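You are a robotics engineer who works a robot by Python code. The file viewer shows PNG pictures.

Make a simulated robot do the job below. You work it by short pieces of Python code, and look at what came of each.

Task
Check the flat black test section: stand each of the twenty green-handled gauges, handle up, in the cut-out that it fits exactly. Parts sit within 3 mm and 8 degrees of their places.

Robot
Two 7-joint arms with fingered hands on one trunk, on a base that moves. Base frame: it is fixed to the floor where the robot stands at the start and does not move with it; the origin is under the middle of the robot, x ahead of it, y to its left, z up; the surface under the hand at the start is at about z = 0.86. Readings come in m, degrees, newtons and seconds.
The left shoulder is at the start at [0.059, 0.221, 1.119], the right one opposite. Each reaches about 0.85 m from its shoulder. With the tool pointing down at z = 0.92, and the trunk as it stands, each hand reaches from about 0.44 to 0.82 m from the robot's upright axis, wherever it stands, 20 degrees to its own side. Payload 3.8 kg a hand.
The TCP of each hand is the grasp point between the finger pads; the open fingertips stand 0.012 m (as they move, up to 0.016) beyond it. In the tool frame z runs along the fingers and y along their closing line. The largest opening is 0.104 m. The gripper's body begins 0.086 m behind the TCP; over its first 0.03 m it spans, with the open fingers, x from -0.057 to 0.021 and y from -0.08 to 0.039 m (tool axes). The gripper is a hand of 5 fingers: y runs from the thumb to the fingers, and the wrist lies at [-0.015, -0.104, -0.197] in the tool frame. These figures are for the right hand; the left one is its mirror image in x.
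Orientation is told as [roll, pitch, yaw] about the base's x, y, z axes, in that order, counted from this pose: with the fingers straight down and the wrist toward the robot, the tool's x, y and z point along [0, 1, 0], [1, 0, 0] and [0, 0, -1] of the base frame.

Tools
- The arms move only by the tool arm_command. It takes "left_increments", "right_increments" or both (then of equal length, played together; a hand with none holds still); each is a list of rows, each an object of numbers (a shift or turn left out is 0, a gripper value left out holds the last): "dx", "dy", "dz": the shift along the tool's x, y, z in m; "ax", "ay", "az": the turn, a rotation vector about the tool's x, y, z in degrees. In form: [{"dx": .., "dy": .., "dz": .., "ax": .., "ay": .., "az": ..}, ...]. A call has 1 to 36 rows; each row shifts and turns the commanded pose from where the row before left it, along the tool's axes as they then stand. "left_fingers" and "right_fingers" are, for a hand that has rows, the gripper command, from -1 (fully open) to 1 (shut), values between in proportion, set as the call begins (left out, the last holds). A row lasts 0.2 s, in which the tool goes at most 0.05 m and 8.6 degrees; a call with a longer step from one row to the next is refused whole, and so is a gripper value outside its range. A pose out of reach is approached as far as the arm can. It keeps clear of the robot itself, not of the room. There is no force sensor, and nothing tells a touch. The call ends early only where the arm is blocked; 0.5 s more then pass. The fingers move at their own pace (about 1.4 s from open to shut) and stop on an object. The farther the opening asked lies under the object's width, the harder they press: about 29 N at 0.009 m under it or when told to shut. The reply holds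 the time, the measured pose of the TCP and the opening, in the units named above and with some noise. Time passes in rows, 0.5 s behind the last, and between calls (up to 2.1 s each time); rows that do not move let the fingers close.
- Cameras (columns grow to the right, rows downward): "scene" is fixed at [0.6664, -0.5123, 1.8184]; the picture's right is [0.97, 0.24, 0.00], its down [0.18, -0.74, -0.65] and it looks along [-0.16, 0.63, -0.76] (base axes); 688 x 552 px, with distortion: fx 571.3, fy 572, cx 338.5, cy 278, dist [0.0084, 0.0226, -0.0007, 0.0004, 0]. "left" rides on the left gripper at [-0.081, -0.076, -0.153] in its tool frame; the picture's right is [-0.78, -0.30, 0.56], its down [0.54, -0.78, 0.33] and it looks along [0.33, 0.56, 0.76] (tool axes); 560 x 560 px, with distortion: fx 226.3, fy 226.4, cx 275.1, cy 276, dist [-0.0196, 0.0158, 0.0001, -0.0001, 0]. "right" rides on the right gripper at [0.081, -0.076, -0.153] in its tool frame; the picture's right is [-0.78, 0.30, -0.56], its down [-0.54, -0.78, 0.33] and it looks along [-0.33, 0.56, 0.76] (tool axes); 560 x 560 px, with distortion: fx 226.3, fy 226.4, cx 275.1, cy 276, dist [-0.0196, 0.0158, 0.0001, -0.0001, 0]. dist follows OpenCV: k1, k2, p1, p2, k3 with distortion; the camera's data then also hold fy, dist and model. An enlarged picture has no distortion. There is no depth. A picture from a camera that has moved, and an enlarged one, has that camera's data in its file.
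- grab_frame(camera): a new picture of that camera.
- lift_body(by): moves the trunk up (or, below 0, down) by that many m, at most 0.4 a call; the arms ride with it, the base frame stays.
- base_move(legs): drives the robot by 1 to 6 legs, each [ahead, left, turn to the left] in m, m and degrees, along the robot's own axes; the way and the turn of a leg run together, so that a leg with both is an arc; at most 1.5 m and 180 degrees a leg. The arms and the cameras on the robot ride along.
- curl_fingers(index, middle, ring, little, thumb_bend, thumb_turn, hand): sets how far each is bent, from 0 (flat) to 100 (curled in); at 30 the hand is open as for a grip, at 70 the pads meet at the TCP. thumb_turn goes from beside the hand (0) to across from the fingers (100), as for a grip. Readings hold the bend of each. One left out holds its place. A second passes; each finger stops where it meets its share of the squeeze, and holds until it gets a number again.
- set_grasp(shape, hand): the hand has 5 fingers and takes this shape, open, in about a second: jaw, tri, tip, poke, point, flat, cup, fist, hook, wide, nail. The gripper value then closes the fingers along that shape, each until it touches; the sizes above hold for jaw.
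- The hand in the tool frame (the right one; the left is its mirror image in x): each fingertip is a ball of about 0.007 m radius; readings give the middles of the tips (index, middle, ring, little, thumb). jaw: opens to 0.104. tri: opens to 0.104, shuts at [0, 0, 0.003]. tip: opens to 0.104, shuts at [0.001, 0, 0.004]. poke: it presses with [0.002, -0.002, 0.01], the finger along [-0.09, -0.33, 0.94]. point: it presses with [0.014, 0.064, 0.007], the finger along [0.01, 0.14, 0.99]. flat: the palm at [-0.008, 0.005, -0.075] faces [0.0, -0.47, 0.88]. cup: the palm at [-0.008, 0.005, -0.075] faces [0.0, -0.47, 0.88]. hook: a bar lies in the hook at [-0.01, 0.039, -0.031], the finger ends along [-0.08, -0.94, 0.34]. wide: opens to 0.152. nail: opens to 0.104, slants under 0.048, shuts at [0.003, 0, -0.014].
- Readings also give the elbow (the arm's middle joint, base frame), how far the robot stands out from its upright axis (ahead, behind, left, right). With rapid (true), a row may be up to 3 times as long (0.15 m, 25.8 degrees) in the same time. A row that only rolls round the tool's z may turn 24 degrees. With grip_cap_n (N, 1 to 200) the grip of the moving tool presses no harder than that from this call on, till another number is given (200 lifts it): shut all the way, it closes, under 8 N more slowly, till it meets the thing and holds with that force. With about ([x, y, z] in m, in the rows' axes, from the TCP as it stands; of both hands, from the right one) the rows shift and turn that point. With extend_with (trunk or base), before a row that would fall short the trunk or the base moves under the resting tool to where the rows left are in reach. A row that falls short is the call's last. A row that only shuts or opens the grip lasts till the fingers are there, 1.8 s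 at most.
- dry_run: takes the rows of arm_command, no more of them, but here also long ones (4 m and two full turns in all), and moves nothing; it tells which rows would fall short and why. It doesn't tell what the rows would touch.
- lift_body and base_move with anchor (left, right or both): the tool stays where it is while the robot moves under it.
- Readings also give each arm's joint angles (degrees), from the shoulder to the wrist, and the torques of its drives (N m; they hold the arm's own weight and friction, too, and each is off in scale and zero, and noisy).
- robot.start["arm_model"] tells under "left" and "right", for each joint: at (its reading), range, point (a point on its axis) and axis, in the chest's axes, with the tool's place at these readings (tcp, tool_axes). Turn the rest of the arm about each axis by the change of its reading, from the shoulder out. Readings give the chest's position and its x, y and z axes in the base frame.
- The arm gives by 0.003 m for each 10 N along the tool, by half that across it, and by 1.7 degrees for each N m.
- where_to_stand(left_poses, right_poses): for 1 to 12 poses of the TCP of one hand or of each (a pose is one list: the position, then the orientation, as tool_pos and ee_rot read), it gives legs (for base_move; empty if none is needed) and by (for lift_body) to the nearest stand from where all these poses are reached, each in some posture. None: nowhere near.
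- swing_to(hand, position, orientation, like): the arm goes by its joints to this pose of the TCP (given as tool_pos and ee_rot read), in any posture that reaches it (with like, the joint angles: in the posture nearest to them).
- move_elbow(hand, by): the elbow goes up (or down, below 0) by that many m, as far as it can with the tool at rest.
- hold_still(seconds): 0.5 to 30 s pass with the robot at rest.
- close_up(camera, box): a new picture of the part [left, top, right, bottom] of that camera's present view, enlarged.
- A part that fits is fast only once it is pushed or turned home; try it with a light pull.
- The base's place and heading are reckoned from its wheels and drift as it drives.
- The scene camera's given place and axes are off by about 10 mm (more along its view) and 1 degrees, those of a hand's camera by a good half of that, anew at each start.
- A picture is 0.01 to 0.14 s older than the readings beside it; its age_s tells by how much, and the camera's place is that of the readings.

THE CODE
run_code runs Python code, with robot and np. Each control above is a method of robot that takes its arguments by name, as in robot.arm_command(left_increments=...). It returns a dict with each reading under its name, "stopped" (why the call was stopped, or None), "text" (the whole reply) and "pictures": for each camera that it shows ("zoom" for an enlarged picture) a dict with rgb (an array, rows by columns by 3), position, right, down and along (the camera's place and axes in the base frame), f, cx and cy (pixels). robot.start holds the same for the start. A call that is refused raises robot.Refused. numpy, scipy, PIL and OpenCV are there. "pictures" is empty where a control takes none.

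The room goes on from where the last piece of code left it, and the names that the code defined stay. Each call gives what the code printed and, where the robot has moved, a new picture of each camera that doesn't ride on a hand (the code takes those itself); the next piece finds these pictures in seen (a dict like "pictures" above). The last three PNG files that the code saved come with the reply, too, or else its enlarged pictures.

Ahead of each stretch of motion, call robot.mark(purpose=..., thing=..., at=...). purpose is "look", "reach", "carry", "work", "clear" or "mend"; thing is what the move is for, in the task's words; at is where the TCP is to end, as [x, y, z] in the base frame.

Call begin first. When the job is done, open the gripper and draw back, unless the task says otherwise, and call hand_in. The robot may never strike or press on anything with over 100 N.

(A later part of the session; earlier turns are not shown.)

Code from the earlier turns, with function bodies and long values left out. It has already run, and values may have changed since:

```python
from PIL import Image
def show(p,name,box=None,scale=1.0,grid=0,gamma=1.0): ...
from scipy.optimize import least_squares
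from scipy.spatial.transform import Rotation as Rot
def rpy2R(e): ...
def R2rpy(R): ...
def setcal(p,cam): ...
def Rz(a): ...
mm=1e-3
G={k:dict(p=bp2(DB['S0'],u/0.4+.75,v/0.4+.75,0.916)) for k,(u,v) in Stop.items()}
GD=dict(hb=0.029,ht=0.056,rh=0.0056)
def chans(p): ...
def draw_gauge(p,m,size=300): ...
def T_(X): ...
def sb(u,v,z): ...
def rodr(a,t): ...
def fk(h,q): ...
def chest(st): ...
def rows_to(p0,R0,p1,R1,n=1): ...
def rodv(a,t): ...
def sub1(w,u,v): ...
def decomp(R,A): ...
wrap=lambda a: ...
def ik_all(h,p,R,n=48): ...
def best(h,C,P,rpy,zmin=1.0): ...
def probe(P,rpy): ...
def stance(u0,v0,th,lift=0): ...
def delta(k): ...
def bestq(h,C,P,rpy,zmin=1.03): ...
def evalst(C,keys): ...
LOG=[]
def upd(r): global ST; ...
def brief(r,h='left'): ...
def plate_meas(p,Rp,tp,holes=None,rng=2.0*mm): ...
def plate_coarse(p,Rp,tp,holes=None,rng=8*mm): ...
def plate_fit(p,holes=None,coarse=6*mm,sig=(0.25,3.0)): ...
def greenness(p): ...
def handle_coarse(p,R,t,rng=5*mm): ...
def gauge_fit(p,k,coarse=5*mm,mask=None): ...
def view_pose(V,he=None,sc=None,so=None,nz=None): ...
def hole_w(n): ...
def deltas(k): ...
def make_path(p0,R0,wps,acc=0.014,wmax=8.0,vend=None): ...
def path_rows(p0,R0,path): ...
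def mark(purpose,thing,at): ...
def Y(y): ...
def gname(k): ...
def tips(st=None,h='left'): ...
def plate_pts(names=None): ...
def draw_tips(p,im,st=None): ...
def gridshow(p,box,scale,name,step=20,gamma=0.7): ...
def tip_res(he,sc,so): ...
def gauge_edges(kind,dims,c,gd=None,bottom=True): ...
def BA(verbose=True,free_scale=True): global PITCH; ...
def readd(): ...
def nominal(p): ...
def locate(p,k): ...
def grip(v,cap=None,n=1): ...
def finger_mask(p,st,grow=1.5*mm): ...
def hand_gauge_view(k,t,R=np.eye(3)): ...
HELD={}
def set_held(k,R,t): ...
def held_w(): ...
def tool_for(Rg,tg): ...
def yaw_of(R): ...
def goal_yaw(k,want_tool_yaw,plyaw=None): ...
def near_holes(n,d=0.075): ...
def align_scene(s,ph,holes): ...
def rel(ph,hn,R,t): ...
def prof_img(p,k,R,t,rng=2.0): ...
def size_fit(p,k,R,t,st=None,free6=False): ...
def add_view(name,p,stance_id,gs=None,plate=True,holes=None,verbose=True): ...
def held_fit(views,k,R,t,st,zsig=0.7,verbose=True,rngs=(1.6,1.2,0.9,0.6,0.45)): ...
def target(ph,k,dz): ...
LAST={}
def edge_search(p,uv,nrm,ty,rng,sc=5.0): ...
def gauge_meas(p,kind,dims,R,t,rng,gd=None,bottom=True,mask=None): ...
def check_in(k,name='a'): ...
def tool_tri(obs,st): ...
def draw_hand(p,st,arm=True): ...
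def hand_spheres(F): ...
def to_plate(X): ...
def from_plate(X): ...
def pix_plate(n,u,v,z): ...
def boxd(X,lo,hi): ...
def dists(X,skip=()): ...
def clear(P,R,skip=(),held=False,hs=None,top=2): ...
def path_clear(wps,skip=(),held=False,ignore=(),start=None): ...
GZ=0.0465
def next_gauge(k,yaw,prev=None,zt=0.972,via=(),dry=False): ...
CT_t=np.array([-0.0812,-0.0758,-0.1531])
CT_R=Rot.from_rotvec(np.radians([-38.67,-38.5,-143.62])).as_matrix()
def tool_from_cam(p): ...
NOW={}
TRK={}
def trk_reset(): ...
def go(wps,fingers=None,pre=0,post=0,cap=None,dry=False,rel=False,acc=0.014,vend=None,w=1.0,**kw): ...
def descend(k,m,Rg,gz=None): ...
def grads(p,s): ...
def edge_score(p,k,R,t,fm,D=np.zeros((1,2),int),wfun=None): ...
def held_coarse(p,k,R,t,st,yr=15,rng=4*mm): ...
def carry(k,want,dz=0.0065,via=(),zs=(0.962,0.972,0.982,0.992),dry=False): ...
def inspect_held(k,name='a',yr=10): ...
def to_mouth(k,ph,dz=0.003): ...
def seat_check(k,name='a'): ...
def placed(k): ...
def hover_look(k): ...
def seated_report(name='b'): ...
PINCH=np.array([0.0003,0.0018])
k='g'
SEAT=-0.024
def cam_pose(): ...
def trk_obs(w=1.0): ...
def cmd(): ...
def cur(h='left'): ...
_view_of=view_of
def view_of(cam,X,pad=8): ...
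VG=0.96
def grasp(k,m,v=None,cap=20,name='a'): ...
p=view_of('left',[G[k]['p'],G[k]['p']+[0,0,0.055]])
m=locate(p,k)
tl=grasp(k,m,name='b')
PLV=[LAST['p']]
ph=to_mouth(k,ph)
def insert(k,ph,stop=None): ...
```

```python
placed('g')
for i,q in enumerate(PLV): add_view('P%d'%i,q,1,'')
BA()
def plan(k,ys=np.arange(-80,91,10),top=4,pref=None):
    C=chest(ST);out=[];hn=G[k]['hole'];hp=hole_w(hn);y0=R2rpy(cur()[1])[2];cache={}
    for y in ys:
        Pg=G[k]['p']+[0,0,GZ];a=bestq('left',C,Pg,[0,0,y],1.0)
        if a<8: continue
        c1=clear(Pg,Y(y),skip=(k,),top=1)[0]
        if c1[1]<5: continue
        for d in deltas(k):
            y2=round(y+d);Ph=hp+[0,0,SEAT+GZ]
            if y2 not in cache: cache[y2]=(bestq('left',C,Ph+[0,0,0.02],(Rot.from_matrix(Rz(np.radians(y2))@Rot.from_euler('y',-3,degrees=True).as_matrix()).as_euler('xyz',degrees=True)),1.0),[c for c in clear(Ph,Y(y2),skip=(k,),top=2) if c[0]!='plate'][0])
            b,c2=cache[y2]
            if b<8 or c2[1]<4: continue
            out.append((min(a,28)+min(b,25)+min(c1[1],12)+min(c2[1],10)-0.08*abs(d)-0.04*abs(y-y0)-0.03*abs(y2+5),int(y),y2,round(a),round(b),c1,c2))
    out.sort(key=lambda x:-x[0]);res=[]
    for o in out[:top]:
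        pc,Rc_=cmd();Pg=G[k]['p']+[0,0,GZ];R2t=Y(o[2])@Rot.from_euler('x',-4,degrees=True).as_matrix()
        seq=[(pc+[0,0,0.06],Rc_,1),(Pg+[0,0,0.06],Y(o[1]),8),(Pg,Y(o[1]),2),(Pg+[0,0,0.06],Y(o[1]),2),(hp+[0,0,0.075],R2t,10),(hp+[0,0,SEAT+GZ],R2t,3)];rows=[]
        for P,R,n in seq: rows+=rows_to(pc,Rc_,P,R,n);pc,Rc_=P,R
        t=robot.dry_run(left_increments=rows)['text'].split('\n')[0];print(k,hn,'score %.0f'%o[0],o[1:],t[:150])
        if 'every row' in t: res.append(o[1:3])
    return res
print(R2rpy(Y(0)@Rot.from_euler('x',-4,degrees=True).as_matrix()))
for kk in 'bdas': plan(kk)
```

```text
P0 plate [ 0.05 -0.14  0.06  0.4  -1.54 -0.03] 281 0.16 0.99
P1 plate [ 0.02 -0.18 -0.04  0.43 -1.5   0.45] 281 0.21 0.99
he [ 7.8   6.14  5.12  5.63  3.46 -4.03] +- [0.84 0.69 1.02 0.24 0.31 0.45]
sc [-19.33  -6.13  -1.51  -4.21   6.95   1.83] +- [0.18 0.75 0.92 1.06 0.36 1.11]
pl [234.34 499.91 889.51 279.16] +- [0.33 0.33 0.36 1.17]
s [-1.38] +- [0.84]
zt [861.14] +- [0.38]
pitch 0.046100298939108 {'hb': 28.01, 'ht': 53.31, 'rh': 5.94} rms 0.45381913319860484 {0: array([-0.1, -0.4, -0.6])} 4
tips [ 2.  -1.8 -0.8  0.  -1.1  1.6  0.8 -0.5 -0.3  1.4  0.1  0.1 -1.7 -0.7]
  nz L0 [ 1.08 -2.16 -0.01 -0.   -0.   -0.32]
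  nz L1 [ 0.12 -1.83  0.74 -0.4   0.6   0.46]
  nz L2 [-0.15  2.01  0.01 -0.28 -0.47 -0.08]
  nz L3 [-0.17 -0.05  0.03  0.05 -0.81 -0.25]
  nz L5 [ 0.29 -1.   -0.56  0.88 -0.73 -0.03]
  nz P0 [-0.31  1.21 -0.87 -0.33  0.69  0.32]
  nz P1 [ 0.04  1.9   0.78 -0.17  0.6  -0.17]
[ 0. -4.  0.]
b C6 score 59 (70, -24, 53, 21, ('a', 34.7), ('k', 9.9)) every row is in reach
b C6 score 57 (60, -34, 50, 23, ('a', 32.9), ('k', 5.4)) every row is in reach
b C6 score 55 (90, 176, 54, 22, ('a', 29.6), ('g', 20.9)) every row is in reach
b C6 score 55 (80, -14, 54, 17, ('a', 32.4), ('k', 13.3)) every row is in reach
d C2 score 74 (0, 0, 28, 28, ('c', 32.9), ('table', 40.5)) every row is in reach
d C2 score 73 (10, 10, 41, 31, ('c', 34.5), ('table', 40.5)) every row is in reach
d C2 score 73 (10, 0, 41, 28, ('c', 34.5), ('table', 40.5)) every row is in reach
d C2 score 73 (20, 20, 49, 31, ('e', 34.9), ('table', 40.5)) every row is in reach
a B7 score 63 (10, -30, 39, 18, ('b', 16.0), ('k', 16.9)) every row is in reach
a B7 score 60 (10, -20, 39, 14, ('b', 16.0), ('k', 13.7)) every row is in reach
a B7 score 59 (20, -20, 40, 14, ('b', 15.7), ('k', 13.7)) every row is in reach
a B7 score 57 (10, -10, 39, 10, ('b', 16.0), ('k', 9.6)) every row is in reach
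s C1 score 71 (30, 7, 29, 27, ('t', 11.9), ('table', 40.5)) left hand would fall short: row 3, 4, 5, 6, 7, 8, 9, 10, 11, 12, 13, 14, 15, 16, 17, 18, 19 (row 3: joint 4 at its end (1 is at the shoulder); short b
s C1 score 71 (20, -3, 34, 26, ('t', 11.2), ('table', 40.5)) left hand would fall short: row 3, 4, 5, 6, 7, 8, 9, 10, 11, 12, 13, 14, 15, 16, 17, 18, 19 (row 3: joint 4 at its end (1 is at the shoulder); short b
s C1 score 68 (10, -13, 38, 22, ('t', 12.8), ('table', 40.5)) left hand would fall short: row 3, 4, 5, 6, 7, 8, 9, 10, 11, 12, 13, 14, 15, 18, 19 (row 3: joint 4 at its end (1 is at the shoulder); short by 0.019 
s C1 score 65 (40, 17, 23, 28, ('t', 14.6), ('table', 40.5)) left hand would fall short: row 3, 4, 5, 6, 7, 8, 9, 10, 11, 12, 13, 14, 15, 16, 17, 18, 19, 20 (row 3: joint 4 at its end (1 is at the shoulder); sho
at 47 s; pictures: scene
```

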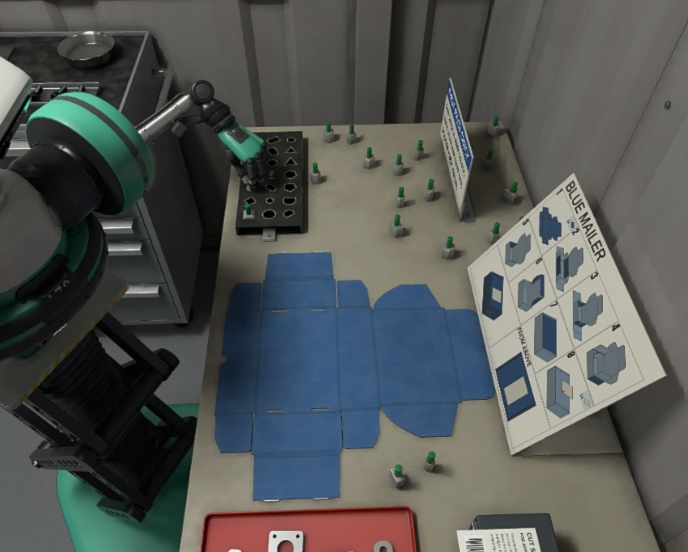

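```python
GD.update(hb=0.0283,ht=0.0533)
def grasp(k,m,v=None,cap=20,name='b'):
    grip(v or VG,cap);p=view_of('left',[m['t'],m['t']+[0,0,0.055]])
    R_,t_=held_coarse(p,k,Rz(m['yaw']),m['t'],ST,yr=12.5,rng=3*mm)
    R_,t_,ms=held_fit([p],k,R_,t_,ST,zsig=0.5,rngs=(1,.8,.6,.45));set_held(k,R_,t_);print('moved by',((t_-m['t'])/mm).round(1),'yaw',round(np.degrees(yaw_of(R_)-m['yaw']),1))
    show(np.hstack([LAST['hov'],draw_gauge(m['view'],m,400),draw_gauge(p,ms[0],400)]),name)
    return np.degrees(np.linalg.norm(np.cross(HELD['R'][:,2],[0,0,-1.])))
def descend(k,m,Rg,gz=None):
    gz=gz or GZ;Pg=m['t']+[0,0,gz]-Rg@np.r_[PINCH,0];d=(cmd()[0]-cur()[0])*0.4
    r=go([(Pg+d+[0,0,0.021],Rg,0.004,0.012),(Pg+d,Rg,0,0.012)])
    if r is None: return None
    p=view_of('left',[G[k]['p'],G[k]['p']+[0,0,0.055]]);return locate(p,k)
def fetch(k,y1,y2,prev,via1=(),via2=(),zt=0.972,report=False):
    global m,ph
    if not next_gauge(k,y1,prev,zt=zt,via=via1): return
    m=hover_look(k)
    if report: seated_report('c')
    if np.linalg.norm(m['t']-G[k]['p'])>0.004: print('gauge not where mapped');show(LAST['hov'],'a');return
    m=descend(k,m,Y(y1))
    if m is None: return
    pt,Rt=cur();e=(m['t']-pt)@Rt
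    if np.linalg.norm(e[:2]-PINCH)>0.0025: print('off centre');show(draw_gauge(m['view'],m,400),'a');return
    if grasp(k,m)>8: print('tilted');return
    if carry(k,y2,via=via2):
        print([ST['left_fingertips'][i] for i in(0,1,4)],ST['left_bend']);ph=inspect_held(k)
k='b';fetch(k,70,-24,'g')
```

```text
clearance [('plate', 5.1), ('b', 18.9), ('j', 22.3)] at grasp [('a', 34.2), ('table', 36.1)]
t 48.5 stopped None [0.2023, 0.4427, 0.908] [0.9, -4.2, -20.1] w 0.0264 q [-42.0, 6.3, 84.6, 113.5, 87.1, -90.3, -66.3] elb [-0.0887, 0.2279, 1.0214] ch [0.0121, -0.0814, 1.2266]
  tips [[-0.009, 0.0197, 0.0026], [0.0086, 0.0189, 0.0034], [-0.0002, -0.0198, 0.0034]] [61.0, 61.0, 97.0, 97.0, 60.0, 100.0]
17 rows; err mm [ 0.8 -1.3  0.4] deg [ 0.02 -0.09 -0.24] | cmd-meas before [-0.3 -0.5 -0.1]
t 52.3 stopped None [0.3882, 0.7085, 0.9426] [-0.1, -0.1, 69.7] w 0.0264 q [-27.1, 57.5, 61.7, 66.0, 34.8, -67.9, 32.6] elb [0.1015, 0.3893, 1.0986] ch [0.0137, -0.0816, 1.2255]
b seen at [0.3866 0.71   0.8611] map diff [-0.5 -1.9  0. ] yaw -129.5 map -129.6 frac 0.82 rms 0.37 in tool [ 1.4  0.7 34.4]
4 rows; err mm [ 1.3  0.9 -0.5] deg [-0.03 -0.02 -0.24] | cmd-meas before [-0.5  1.  -0.2]
t 53.5 stopped None [0.3892, 0.7111, 0.907] [0.0, 0.0, 69.7] w 0.0264 q [-25.0, 56.0, 57.4, 63.4, 34.0, -63.4, 33.2] elb [0.1034, 0.3885, 1.0906] ch [0.0139, -0.0815, 1.2255]
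b seen at [0.3866 0.711  0.8611] map diff [-0.5 -0.9  0. ] yaw -129.6 map -129.6 frac 0.85 rms 0.34 in tool [ 1.3  1.  -0.6]
t 55.4 stopped None [0.3892, 0.711, 0.9069] [0.0, -0.1, 69.7] w 0.0065 q [-25.1, 56.0, 57.4, 63.4, 34.0, -63.4, 33.3] elb [0.1034, 0.3885, 1.0906] ch [0.0138, -0.0815, 1.2255]
  tips [[-0.0088, 0.0081, 0.0038], [0.0095, 0.0065, 0.0044], [-0.0023, -0.008, 0.0023]] [70.0, 70.0, 99.0, 100.0, 68.0, 100.0]
coarse top 0.93 [0.9 2.8] score 0.623 yaw 12.5 tilt [-0.8  5.4]
held b dx [-0.16  0.11  1.36 -0.04  0.27  0.08] sd [0.33 0.19 0.36 0.14 0.33 0.41] n [(59, 82)] med 0.8
in tool: bottom [-1.  -0.4 45.6] grip pt [1.  3.5 1.8] axis deg [2.7 5. ]
moved by [ 1.7 -2.1  0.3] yaw 13.9
tool at hole [0.2119 0.4    0.9414] [  2.7  -5.  -38.6] seated clearance [('k', 5.1), ('plate', 8.2), ('g', 13.5)]
height 0.962 clearance [('plate', 4.9), ('g', 13.7), ('k', 16.4)]
20 rows; err mm [ 1.2 -0.2  0.8] deg [ 0.07 -0.16 -0.1 ] | cmd-meas before [-1.  -0.8  0.4]
t 59.6 stopped None [0.214, 0.399, 0.9427] [2.8, -5.1, -38.8] w 0.0049 q [-46.1, 9.5, 83.6, 118.7, 96.1, -96.4, -73.1] elb [-0.0926, 0.2491, 1.0405] ch [0.0135, -0.0823, 1.2276]
[[-0.0095, 0.0098, 0.0028], [0.0101, 0.007, 0.005], [-0.0045, -0.0084, 0.0023]] [69.0, 70.0, 100.0, 100.0, 68.0, 100.0]
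plate [-0.01 -0.12  0.02 -0.11 -0.29 -0.4 ] 144 0.2 ['B3', 'B5', 'B7', 'C4', 'C5', 'C6', 'C7']
scene shift [ 0.04 -0.38 -0.4 ]
coarse top 0.97 [-0.6 -0.8] score 0.691 yaw 10.0 tilt [0.9 0.2]
held b dx [-0.27 -0.09  4.46  0.02  0.15 -0.3 ] sd [0.13 0.29 0.25 0.41 0.07 0.42] n [(80, 84)] med 0.69
  rel: bottom mm [-0.06 -0.98  7.43] tilt deg [0.93 0.51] yaw 14.34
held b dx [-0.1   0.01  0.55  0.07  0.04 -0.09] sd [0.12 0.18 0.26 0.1  0.06 0.09] n [(81, 84), (59, 61)] med 0.71
  rel: bottom mm [ 0.01 -1.02  7.34] tilt deg [0.93 0.62] yaw 14.89
in tool: bottom [-2.8 -0.7 45.8] grip pt [0.1 3.4 2.1] axis deg [3.8 5.3]
slip in hand mm [-1.8 -0.4  0.3] deg [  1.2   0.2 -15. ]
at 60 s; pictures: scene, b.png, a.png
```

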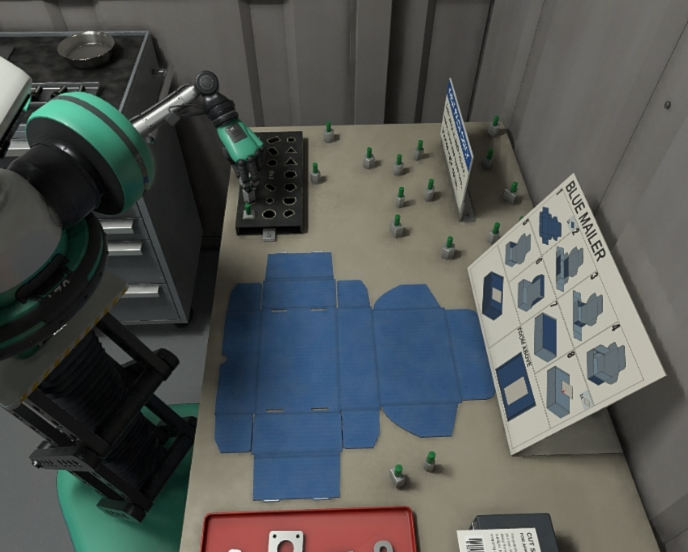

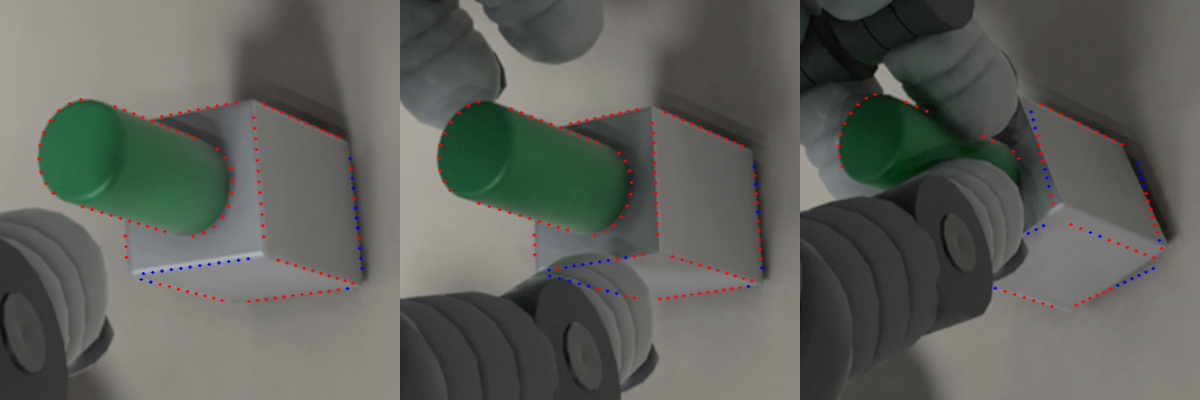

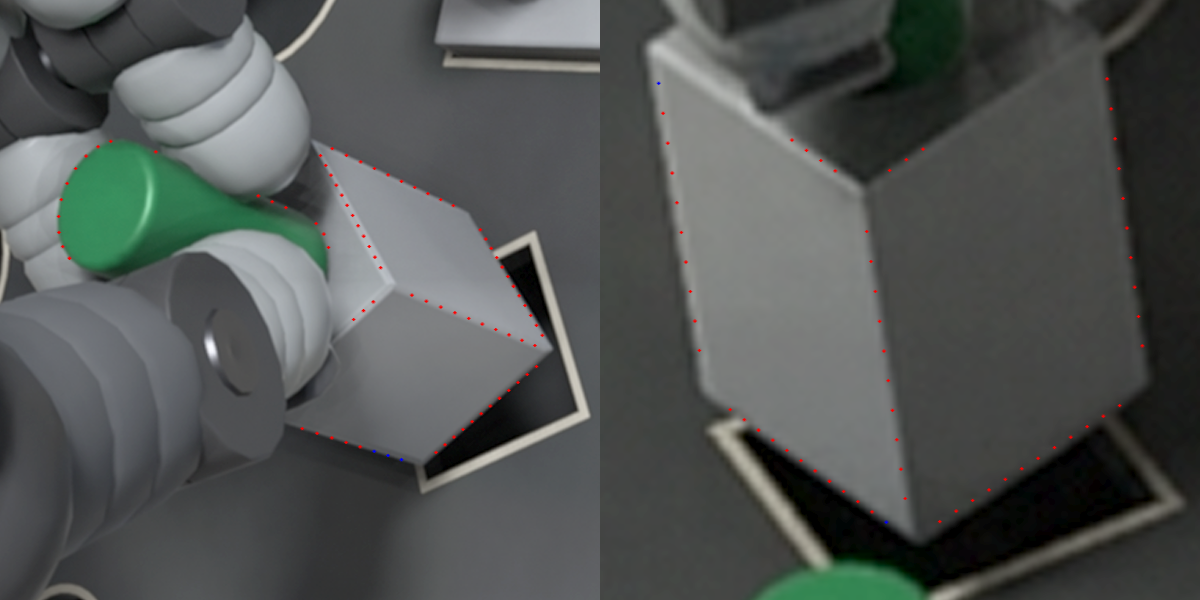

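```python
Pt,Rt=target(ph,k,SEAT);print(R2rpy(Rt),clear(Pt,Rt,skip=(k,),top=3),clear(Pt,Rt,skip=(k,),top=3,hs=hand_spheres(ST['left_fingertips'])))
def to_mouth(k,ph,dz=0.003,yr=7.5):
    Pt,Rt=target(ph,k,dz);p0,_=cur();r=go([(Pt+[0,0,min(0.0012,max(0.0002,(p0[2]-Pt[2])/2))],Rt,0.0008,0.003),(Pt,Rt,0,0.0015)],rel=True,post=0)
    if r: print([ST['left_fingertips'][i] for i in(0,1,4)],ST['left_bend'])
    return inspect_held(k,yr=yr) if r else None
ph=to_mouth(k,ph,0.0038,yr=12.5)
```

```text
[  3.8249  -5.2954 -53.687 ] [('k', 4.1), ('g', 4.8), ('plate', 8.0)] [('plate', 9.5), ('k', 11.0), ('g', 15.0)]
4 rows; err mm [-0.5  0.1 -0.8] deg [-0.18  0.16  0.12] | cmd-meas before [-1.   0.1 -0.7]
t 60.9 stopped None [0.2138, 0.4006, 0.9383] [3.6, -5.4, -53.5] w 0.0041 q [-46.7, 15.1, 81.3, 113.3, 99.2, -102.6, -84.2] elb [-0.0787, 0.273, 1.0497] ch [0.0135, -0.0823, 1.2276]
[[-0.0094, 0.0101, 0.0037], [0.0101, 0.007, 0.005], [-0.0037, -0.0068, 0.0017]] [68.0, 70.0, 100.0, 100.0, 68.0, 100.0]
plate [ 0.1  -0.09 -0.01 -0.1   0.19 -0.08] 165 0.15 ['A4', 'A5', 'B5', 'C4', 'C5', 'C6', 'C7']
scene shift [ 0.1  -0.05 -0.09]
coarse top 0.98 [ 0.3 -0.8] score 0.857 yaw 0.0 tilt [ 1.5 -2.4]
held b dx [-0.49 -1.52  0.85 -0.27  0.07  0.38] sd [0.15 0.27 0.23 0.4  0.11 0.41] n [(87, 92)] med 0.31
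  rel: bottom mm [-0.61  0.65  3.29] tilt deg [ 0.1  -1.75] yaw 1.02
held b dx [ 0.02  0.15  0.08  0.35 -0.05 -0.33] sd [0.13 0.16 0.2  0.08 0.07 0.07] n [(85, 91), (54, 62)] med 0.49
  rel: bottom mm [-0.39  0.61  2.96] tilt deg [ 0.26 -1.77] yaw 1.1
in tool: bottom [-2.  -1.5 45.7] grip pt [-0.   3.8  2.1] axis deg [2.6 6.9]
slip in hand mm [ 0.8 -0.8 -0.1] deg [ 1.7  1.3 -0.7]
at 61 s; pictures: scene, a.png
```

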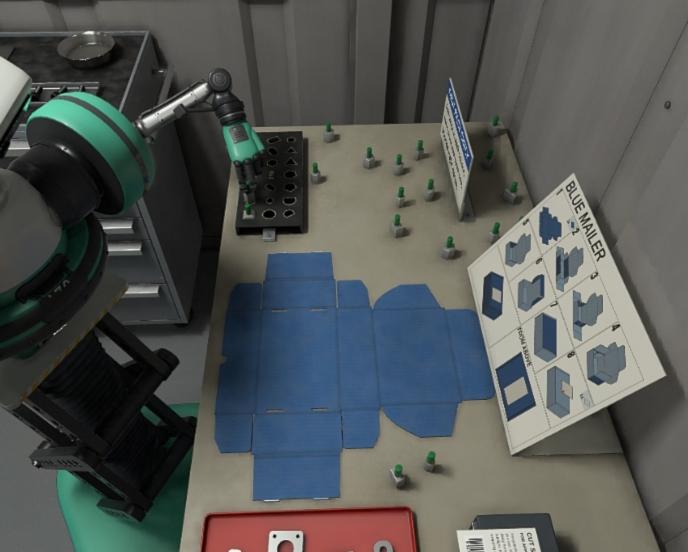

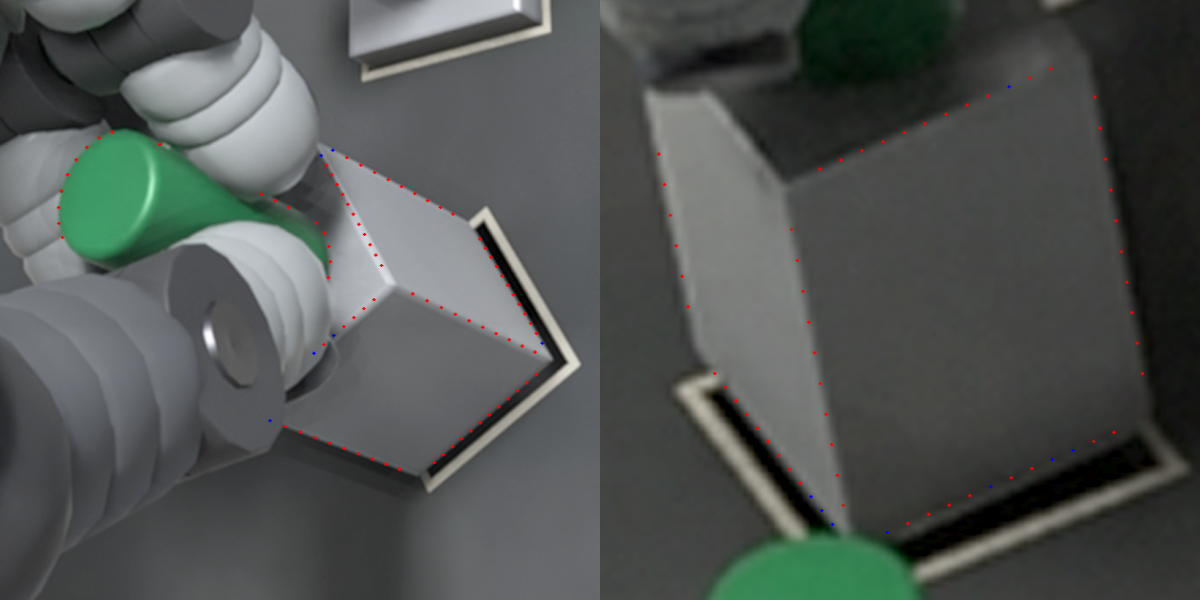

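```python
z=insert(k,ph)
print(clear(*cur(),skip=(k,),top=3))
```

```text
8 rows; err mm [-0.3  0.1  0.7] deg [ 0.14 -0.31  0.14] | cmd-meas before [-0.5  0.   0.1]
t 63.0 stopped None [0.2131, 0.4016, 0.9113] [3.0, -7.1, -54.4] w 0.005 q [-45.4, 14.8, 78.1, 109.3, 97.8, -101.9, -88.4] elb [-0.074, 0.2693, 1.0415] ch [0.0135, -0.0827, 1.2276]
[[-0.0094, 0.0101, 0.0037], [0.0091, 0.0074, 0.004], [-0.0035, -0.0087, 0.0016]] [68.0, 70.0, 100.0, 100.0, 68.0, 100.0]
depth by handle top: -24.0 mm (seat -24.0) score 0.97 | by arm -23.7 plate seen
[('g', 2.8), ('k', 5.8), ('plate', 7.1)]
at 63 s; pictures: scene, a.png
```

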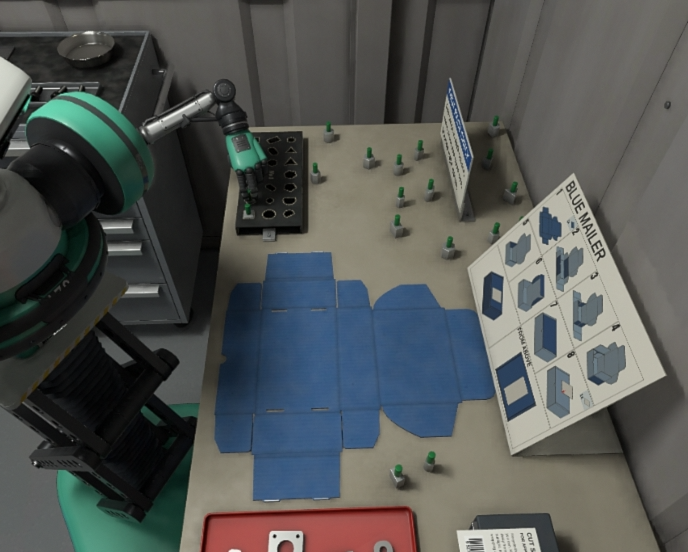

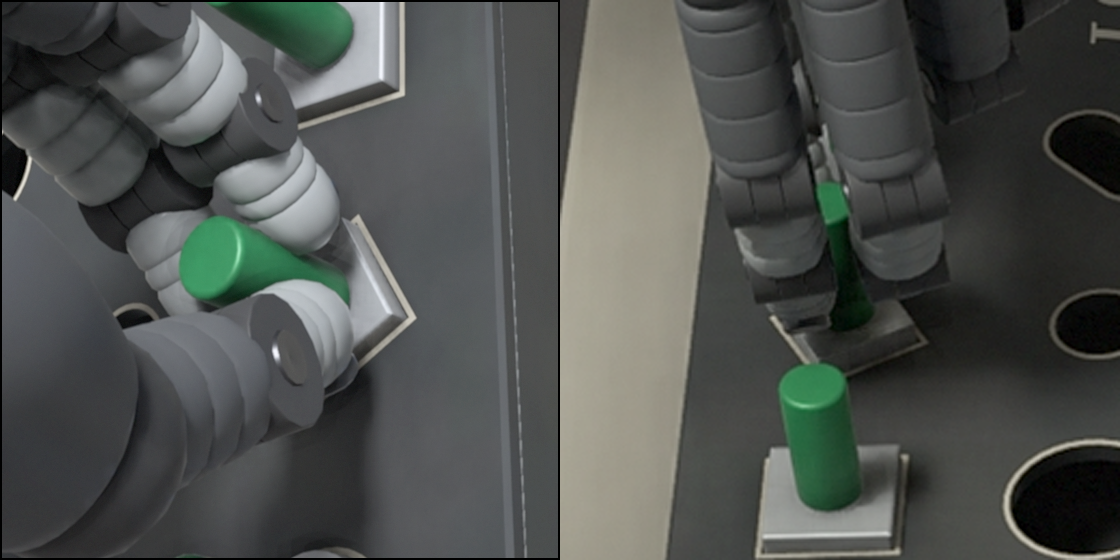

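```python
placed('b');VOPEN=0.55;CAP=6;VG=0.95;PINCH=np.array([0.0,0.0018])
_grasp=grasp
def grasp(k,m): return _grasp(k,m,VG,CAP)
k='d';fetch(k,5,5,'b')
```

```text
clearance [('g', 2.8), ('k', 5.8), ('plate', 7.1)] at grasp [('c', 31.9), ('table', 36.1)]
t 64.5 stopped None [0.2132, 0.4024, 0.9106] [3.0, -7.1, -54.4] w 0.0243 q [-45.4, 14.8, 78.0, 109.3, 97.7, -101.9, -88.5] elb [-0.076, 0.269, 1.0386] ch [0.0135, -0.0823, 1.2276]
  tips [[-0.0085, 0.0195, 0.0037], [0.0092, 0.0189, 0.0038], [-0.0002, -0.0192, 0.0031]] [61.0, 60.0, 96.0, 97.0, 61.0, 100.0]
15 rows; err mm [-0.   1.2  0.1] deg [ 0.02  0.01 -0.07] | cmd-meas before [-0.4 -0.1  0.1]
t 67.9 stopped None [0.5288, 0.6185, 0.9422] [0.0, 0.0, 4.9] w 0.0246 q [-3.6, 79.2, 12.2, 41.2, 102.9, -55.0, -41.2] elb [0.1822, 0.3997, 1.1746] ch [0.0133, -0.0821, 1.2279]
d seen at [0.5296 0.6158 0.8611] map diff [-1.2 -1.1  0. ] yaw 0.0 map 0.0 frac 0.95 rms 0.42 in tool [-2.2  0.4 34.1]
4 rows; err mm [ 0.3 -0.7  0.8] deg [ 0.01  0.03 -0.11] | cmd-meas before [ 0.  -1.  -0.1]
t 69.2 stopped None [0.529, 0.6145, 0.9091] [0.0, 0.0, 4.9] w 0.0246 q [0.8, 75.7, 8.5, 39.8, 101.3, -52.8, -43.2] elb [0.1866, 0.3971, 1.1559] ch [0.0135, -0.0822, 1.2279]
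d seen at [0.5299 0.6164 0.8611] map diff [-0.9 -0.5  0. ] yaw 0.0 map 0.0 frac 0.88 rms 0.66 in tool [1.7 1.9 0.8]
t 70.5 stopped None [0.5291, 0.6145, 0.9092] [0.1, 0.0, 4.9] w 0.0076 q [0.8, 75.7, 8.5, 39.8, 101.3, -52.8, -43.2] elb [0.1857, 0.395, 1.1552] ch [0.0136, -0.0822, 1.2279]
  tips [[-0.008, 0.0078, 0.0032], [0.0078, 0.0094, 0.004], [0.0002, -0.0126, 0.0032]] [70.0, 69.0, 96.0, 97.0, 66.0, 100.0]
coarse top 0.98 [-1.5 -0.9] score 0.711 yaw 0 tilt [ 0.2 -0.5]
held d dx [ 0.67 -1.07 -0.   -0.52 -0.34  0.06] sd [0.18 0.17 0.01 0.19 0.21 0.39] n [(73, 77)] med 0.72
in tool: bottom [ 1.5  0.6 47.3] grip pt [ 0.7 -0.2  3.3] axis deg [-1. -1.]
moved by [-1.3 -0.2  0.1] yaw 0.0
tool at hole [0.165  0.5752 0.9433] [-1.  1.  5.] seated clearance [('plate', 10.8), ('table', 40.8), ('j', 62.8)]
height 0.982 clearance [('plate', 4.9), ('c', 18.9), ('e', 40.5)]
18 rows; err mm [-0.3  0.2  0.1] deg [-0.04 -0.05  0.11] | cmd-meas before [-0.3  0.5 -0.7]
t 74.3 stopped None [0.1649, 0.5762, 0.9434] [-1.0, 1.0, 5.2] w 0.0049 q [-46.1, 20.4, 94.0, 93.5, 81.8, -87.4, -51.6] elb [-0.0707, 0.2959, 1.0571] ch [0.0136, -0.0822, 1.2271]
[[-0.0079, 0.0069, 0.003], [0.0098, 0.0072, 0.005], [0.0, -0.0109, 0.0029]] [70.0, 70.0, 100.0, 100.0, 67.0, 100.0]
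plate [ 0.   -0.03  0.05  0.78  0.09 -0.04] 188 0.16 ['A2', 'A3', 'B2', 'B3', 'C1', 'C2', 'C3', 'C4']
scene shift [ 0.63  0.1  -0.22]
coarse top 0.98 [ 0.9 -0.4] score 0.834 yaw 0 tilt [3.3 0.6]
held d dx [ 0.44 -0.21 -0.    0.03  0.01 -0.32] sd [0.19 0.19 0.01 0.23 0.26 0.51] n [(73, 79)] med 0.78
  rel: bottom mm [-2.95 -0.47  6.45] tilt deg [3.1  0.19] yaw 0.0
held d dx [-0.2   0.25 -0.    0.34  0.39 -0.7 ] sd [0.15 0.14 0.01 0.07 0.08 0.09] n [(72, 78), (88, 92)] med 0.76
  rel: bottom mm [-2.8  -0.23  5.77] tilt deg [3.34 0.39] yaw 0.0
in tool: bottom [ 1.3 -1.3 48.2] grip pt [0.6 0.5 4.3] axis deg [-1.   2.4]
slip in hand mm [-0.2 -1.9  1. ] deg [ 3.4 -0.1 -0.1]
at 74 s; pictures: scene, b.png, a.png
```

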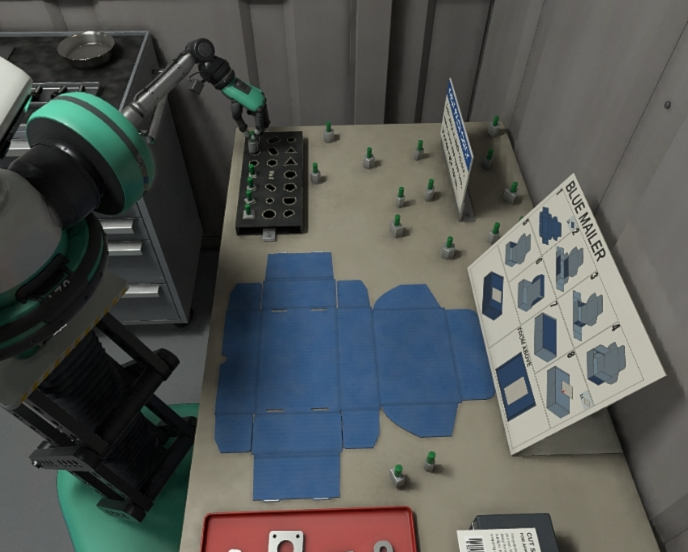

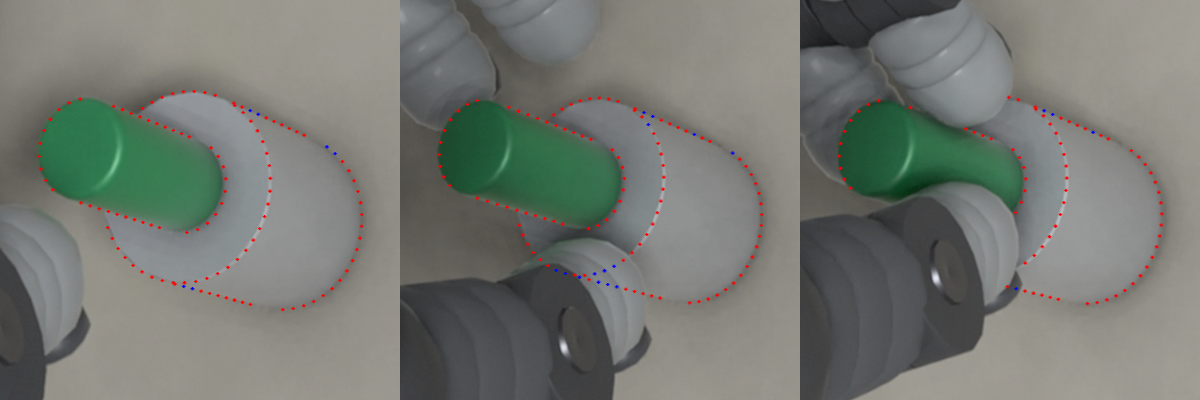

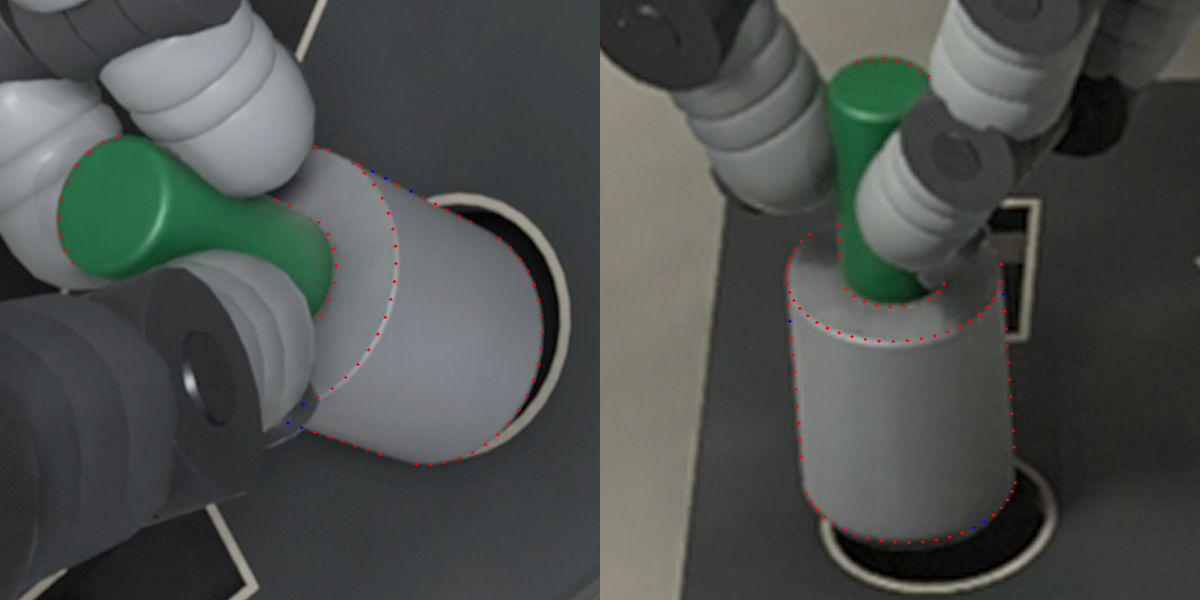

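```python
def place(k):
    global ph
    ph=to_mouth(k,ph)
    if ph is None: return
    Image.open('a.png').save('b.png')
    if np.linalg.norm(LAST['d'][:2])>0.0019 or abs(LAST['y'])>3 or LAST['d'][2]<0.0015 or np.linalg.norm(LAST['t']-LAST['t1'])>0.0015: print('not inserted: look first');return
    return insert(k,ph)
z=place(k)
```

```text
2 rows; err mm [-0.3 -0.8 -0.5] deg [ 0.24 -0.   -0.14] | cmd-meas before [ 0.2 -0.2 -0.1]
t 75.0 stopped None [0.1645, 0.5737, 0.9409] [-0.7, -2.4, 4.9] w 0.0048 q [-44.4, 18.6, 94.7, 93.6, 83.2, -86.3, -54.1] elb [-0.0678, 0.2851, 1.0482] ch [0.0135, -0.0822, 1.2271]
[[-0.0079, 0.0069, 0.003], [0.009, 0.0074, 0.0038], [0.0, -0.0109, 0.0029]] [70.0, 70.0, 100.0, 100.0, 67.0, 100.0]
plate [ 0.06  0.03 -0.03  0.6   0.28 -0.26] 199 0.16 ['A2', 'A3', 'B2', 'B3', 'C1', 'C2', 'C3', 'C4']
scene shift [ 0.64  0.2  -0.11]
coarse top 0.99 [-0.1  0.4] score 0.860 yaw 0 tilt [0.8 0.8]
held d dx [ 1.42 -0.92 -0.   -0.05 -0.29  0.21] sd [0.19 0.19 0.01 0.26 0.27 0.51] n [(71, 75)] med 0.69
  rel: bottom mm [-0.48 -0.71  2.81] tilt deg [-0.13 -0.56] yaw 0.0
held d dx [-0.05 -0.   -0.    0.06  0.07 -0.1 ] sd [0.15 0.14 0.01 0.07 0.08 0.09] n [(73, 76), (81, 91)] med 0.83
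  rel: bottom mm [-0.42 -0.68  2.71] tilt deg [-0.14 -0.51] yaw -0.0
in tool: bottom [ 1.6 -1.5 48.1] grip pt [0.6 0.2 4.1] axis deg [-1.3  2.2]
slip in hand mm [ 0.3 -0.2 -0.1] deg [-0.1  0.3  0. ]
8 rows; err mm [0.1 0.5 1. ] deg [-0.22  0.08  0.05] | cmd-meas before [0.5 0.5 0.3]
t 77.0 stopped None [0.1644, 0.5759, 0.9147] [-1.5, -2.2, 5.0] w 0.0048 q [-43.0, 18.7, 92.1, 90.4, 82.0, -84.5, -56.4] elb [-0.0653, 0.2856, 1.0397] ch [0.0116, -0.0838, 1.2276]
[[-0.0082, 0.0065, 0.003], [0.009, 0.0074, 0.0038], [0.0004, -0.0124, 0.0027]] [70.0, 70.0, 100.0, 100.0, 67.0, 100.0]
depth by handle top: -21.7 mm (seat -24.0) score 0.98 | by arm -23.9 plate seen
at 77 s; pictures: scene, b.png, a.png
```

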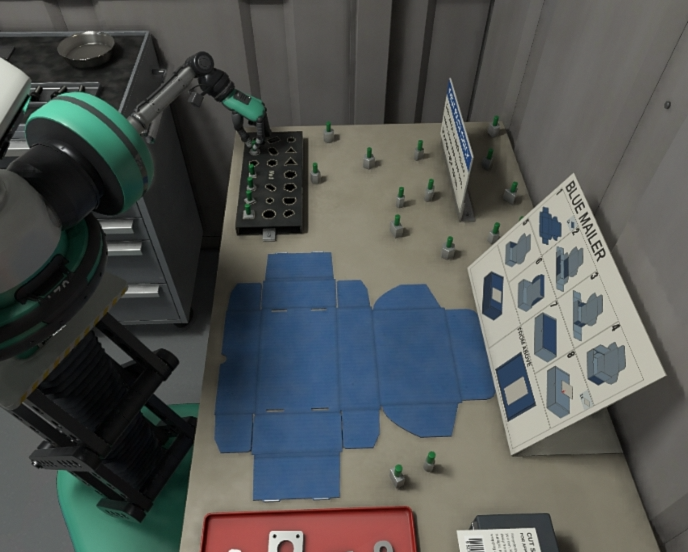

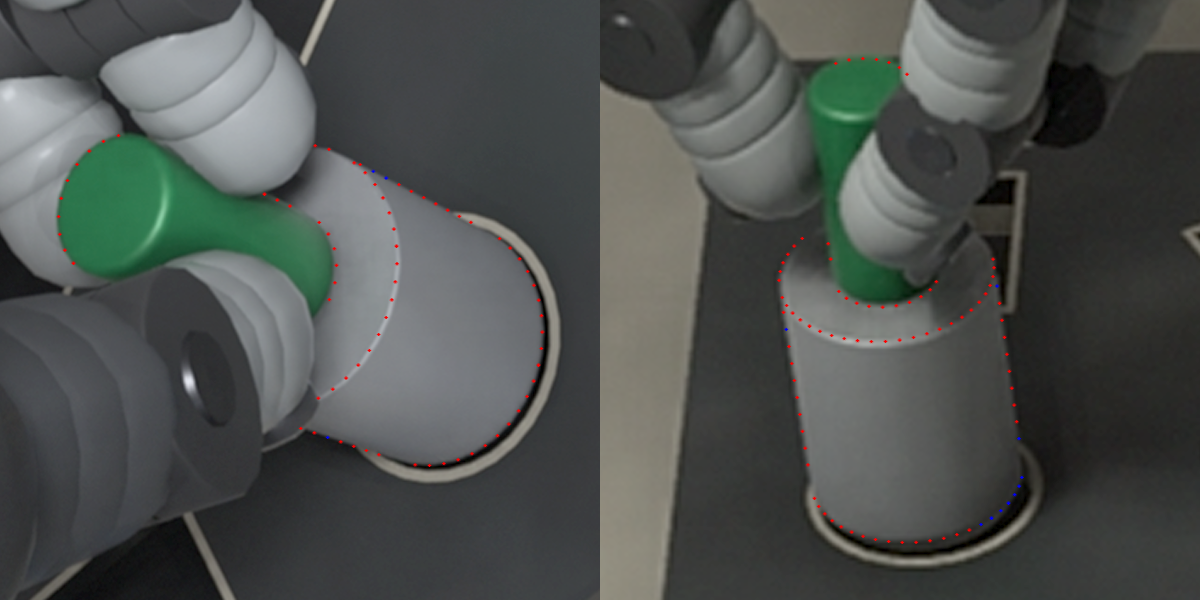

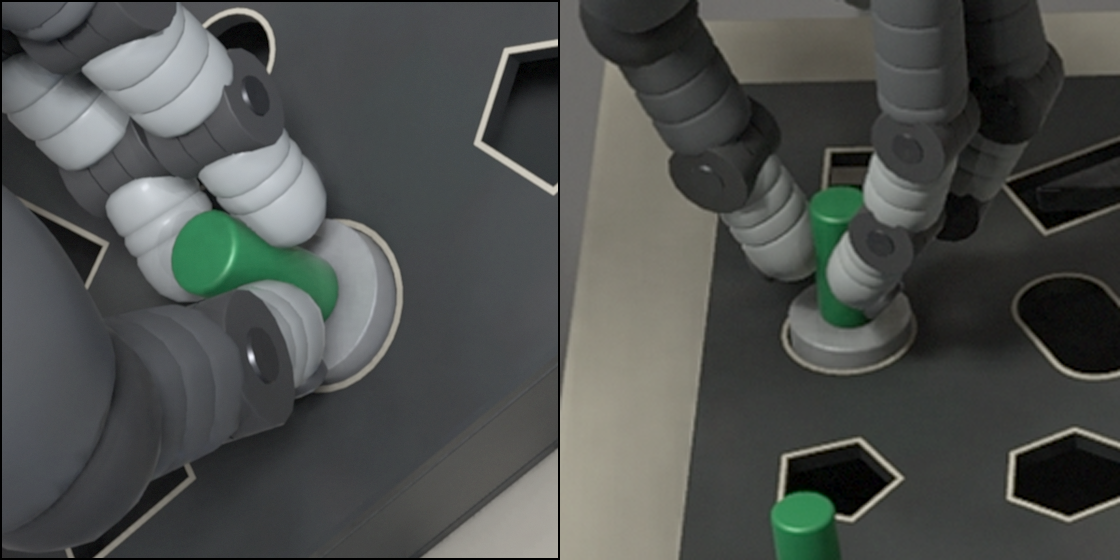

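```python
placed('d')
def dry_seq(seq):
    pc,Rc_=cmd();rows=[]
    for P,R,n in seq: rows+=rows_to(pc,Rc_,np.array(P,float),R,n);pc,Rc_=np.array(P,float),R
    return robot.dry_run(left_increments=rows)['text'].split('\n')[0][:300]
for y in(0,10,20):
    Pg=G['s']['p']+[0,0,GZ];hp=hole_w('C1');V=np.array([0.56,0.30,0.985])
    print(y,dry_seq([(cmd()[0]+[0,0,0.06],cmd()[1],1),(V,Y(5),6),(Pg+[0,0,0.06],Y(y),6),(Pg,Y(y),1),(Pg+[0,0,0.06],Y(y),1),(V,Y(y-10),6),(hp+[0,0,0.09],Y(y-23),8),(hp+[0,0,0.022],rpy2R([0,-3,y-23]),2)]),clear(Pg,Y(y),skip=('s',)))
```

```text
0 every row is in reach [('t', 15.7), ('table', 36.1)]
10 every row is in reach [('t', 12.8), ('table', 36.1)]
20 every row is in reach [('t', 11.2), ('table', 36.1)]
at 77 s; pictures: scene
```

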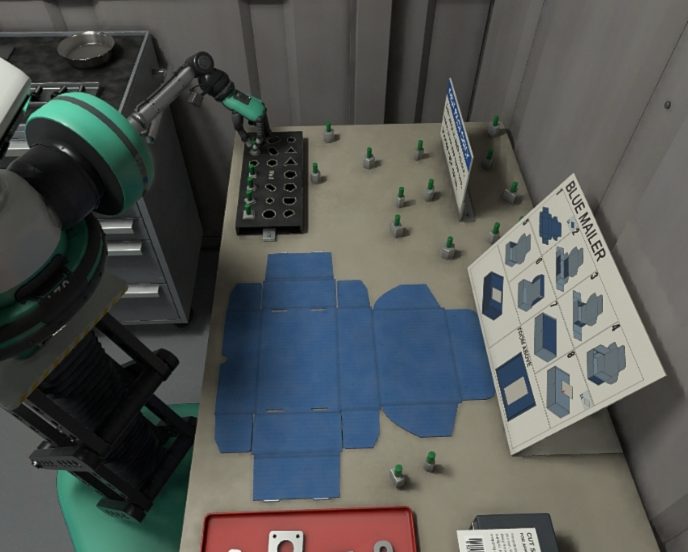

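```python
def nullv(q):
    p,R,Ps,As=fk('left',q);J=np.vstack([np.cross(As,p-Ps).T,As.T]);n=np.linalg.svd(J)[2][-1];return n*np.sign(n[2] if abs(n[2])>1e-6 else 1)
def swivel(C,q):
    Ps=fk('left',q)[2]@C[0].T+C[1];w=Ps[5]-Ps[1];w/=np.linalg.norm(w);e=Ps[3]-Ps[1];e-=w*(e@w);dn=np.array([0,0,-1.]);dn-=w*(dn@w);return np.degrees(np.arctan2(np.cross(dn,e)@w,dn@e)),np.linalg.norm(Ps[5]-Ps[1])
last=None
for L in LOG[4:]:
    q=np.radians(L['left_joint angles'])
    if last is not None and np.abs(q-last).max()<0.03: continue
    last=q;print(L['t'],L['left_tool_pos'],L['left_ee_rot'][2],np.degrees(q).round(),np.round(swivel(chest(L),q),2),L['left_elbow'][2])
C=chest(ST)
for P,y in(((0.4,0.42,0.985),5),((0.52,0.33,0.985),5),((0.6,0.15,0.985),5),((0.65,-0.05,0.985),5),((0.671,-0.155,0.908),10)):
    Q,E,mg=ik_all('left',C[0].T@(np.array(P)-C[1]),C[0].T@Y(y),36);Ew=E@C[0].T+C[1];ok=(Q[:,1]<1.5)&(Q[:,5]<0);i=np.where(ok)[0][np.argsort(Ew[ok,2])[:5]]
    print(P,[(round(swivel(C,Q[j])[0]),Ew[j].round(2).tolist(),round(mg[j])) for j in i])
```

```text
11.1 [0.3935, 0.3796, 0.9497] -24.8 [-29.  31.  63. 116.  73. -88. -38.] [44.09  0.38] 1.0226
12.2 [0.3874, 0.3808, 0.9083] -25.2 [-30.  27.  60. 113.  72. -83. -43.] [44.6   0.39] 1.011
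16.3 [0.2254, 0.3583, 0.9402] -32.0 [-44.   5.  81. 128.  90. -95. -60.] [50.31  0.32] 1.0284
17.3 [0.2262, 0.3591, 0.943] -21.8 [-43.   2.  82. 130.  88. -92. -53.] [49.    0.32] 1.0217
18.4 [0.2244, 0.3599, 0.9377] -23.1 [-42.   1.  82. 130.  88. -92. -55.] [49.1   0.32] 1.0244
20.3 [0.2251, 0.3573, 0.9123] -21.8 [-42.  -1.  78. 129.  84. -89. -58.] [49.09  0.32] 1.0203
24.8 [0.4471, 0.4489, 0.9415] -24.9 [-28.  47.  58.  94.  80. -80. -44.] [52.    0.47] 1.0618
25.9 [0.4472, 0.446, 0.9075] -24.9 [-27.  44.  55.  93.  78. -76. -47.] [52.66  0.47] 1.0521
30.5 [0.1866, 0.4849, 0.9423] -0.6 [-41.   6.  92. 114.  83. -87. -51.] [46.21  0.39] 1.023
31.6 [0.1881, 0.486, 0.9379] 0.6 [-42.   7.  91. 115.  80. -87. -48.] [47.53  0.38] 1.0268
33.5 [0.1881, 0.4862, 0.9114] 3.0 [-40.   6.  88. 113.  78. -85. -49.] [47.07  0.39] 1.0194
37.8 [0.4888, 0.5205, 0.9431] -14.8 [-23.  59.  52.  74.  82. -73. -44.] [56.69  0.53] 1.0975
39.2 [0.4912, 0.5179, 0.9046] -15.4 [-21.  57.  47.  71.  82. -69. -47.] [57.91  0.54] 1.0855
44.0 [0.2025, 0.4462, 0.939] -20.0 [-44.  10.  87. 115.  88. -93. -60.] [50.68  0.38] 1.0388
45.1 [0.2009, 0.4415, 0.9354] -20.2 [-44.   8.  87. 116.  89. -93. -62.] [50.09  0.38] 1.0335
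47.0 [0.2023, 0.4426, 0.9084] -20.1 [-42.   6.  85. 114.  87. -90. -66.] [49.71  0.39] 1.0214
52.3 [0.3882, 0.7085, 0.9426] 69.7 [-27.  58.  62.  66.  35. -68.  33.] [53.66  0.55] 1.0986
53.5 [0.3892, 0.7111, 0.907] 69.7 [-25.  56.  57.  63.  34. -63.  33.] [54.78  0.56] 1.0906
59.6 [0.214, 0.399, 0.9427] -38.8 [-46.  10.  84. 119.  96. -96. -73.] [53.05  0.37] 1.0405
60.9 [0.2138, 0.4006, 0.9383] -53.5 [ -47.   15.   81.  113.   99. -103.  -84.] [54.58  0.39] 1.0497
63.0 [0.2131, 0.4016, 0.9113] -54.4 [ -45.   15.   78.  109.   98. -102.  -88.] [54.94  0.41] 1.0415
67.9 [0.5288, 0.6185, 0.9422] 4.9 [ -4.  79.  12.  41. 103. -55. -41.] [81.68  0.6 ] 1.1746
69.2 [0.529, 0.6145, 0.9091] 4.9 [  1.  76.   8.  40. 101. -53. -43.] [79.8  0.6] 1.1559
74.3 [0.1649, 0.5762, 0.9434] 5.2 [-46.  20.  94.  94.  82. -87. -52.] [49.43  0.47] 1.0571
75.0 [0.1645, 0.5737, 0.9409] 4.9 [-44.  19.  95.  94.  83. -86. -54.] [47.75  0.47] 1.0482
77.0 [0.1644, 0.5759, 0.9147] 5.0 [-43.  19.  92.  90.  82. -84. -56.] [48.04  0.48] 1.0397
(0.4, 0.42, 0.985) [(3, [0.15, 0.23, 0.96], 6), (-7, [0.19, 0.21, 0.96], 2), (13, [0.12, 0.26, 0.96], 11), (23, [0.08, 0.28, 0.98], 17), (33, [0.05, 0.3, 1.0], 23)]
(0.52, 0.33, 0.985) [(2, [0.21, 0.2, 0.96], 13), (-8, [0.23, 0.17, 0.97], 11), (12, [0.18, 0.24, 0.97], 16), (-18, [0.25, 0.14, 0.98], 10), (22, [0.16, 0.27, 0.98], 20)]
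(0.6, 0.15, 0.985) [(2, [0.24, 0.15, 0.97], 17), (-8, [0.25, 0.1, 0.97], 17), (12, [0.24, 0.19, 0.98], 18), (-18, [0.25, 0.06, 0.98], 16), (22, [0.24, 0.23, 0.99], 19)]
(0.65, -0.05, 0.985) [(-5, [0.28, 0.04, 1.01], 15), (5, [0.29, 0.07, 1.01], 21), (-15, [0.27, 0.01, 1.01], 7), (15, [0.3, 0.1, 1.02], 21), (25, [0.31, 0.13, 1.03], 21)]
(0.671, -0.155, 0.908) [(-1, [0.29, 0.01, 1.04], 10), (9, [0.3, 0.03, 1.04], 15), (-11, [0.28, -0.01, 1.04], 4), (19, [0.31, 0.05, 1.04], 20), (29, [0.33, 0.06, 1.05], 25)]
at 77 s; pictures: none, as the robot has not moved
```

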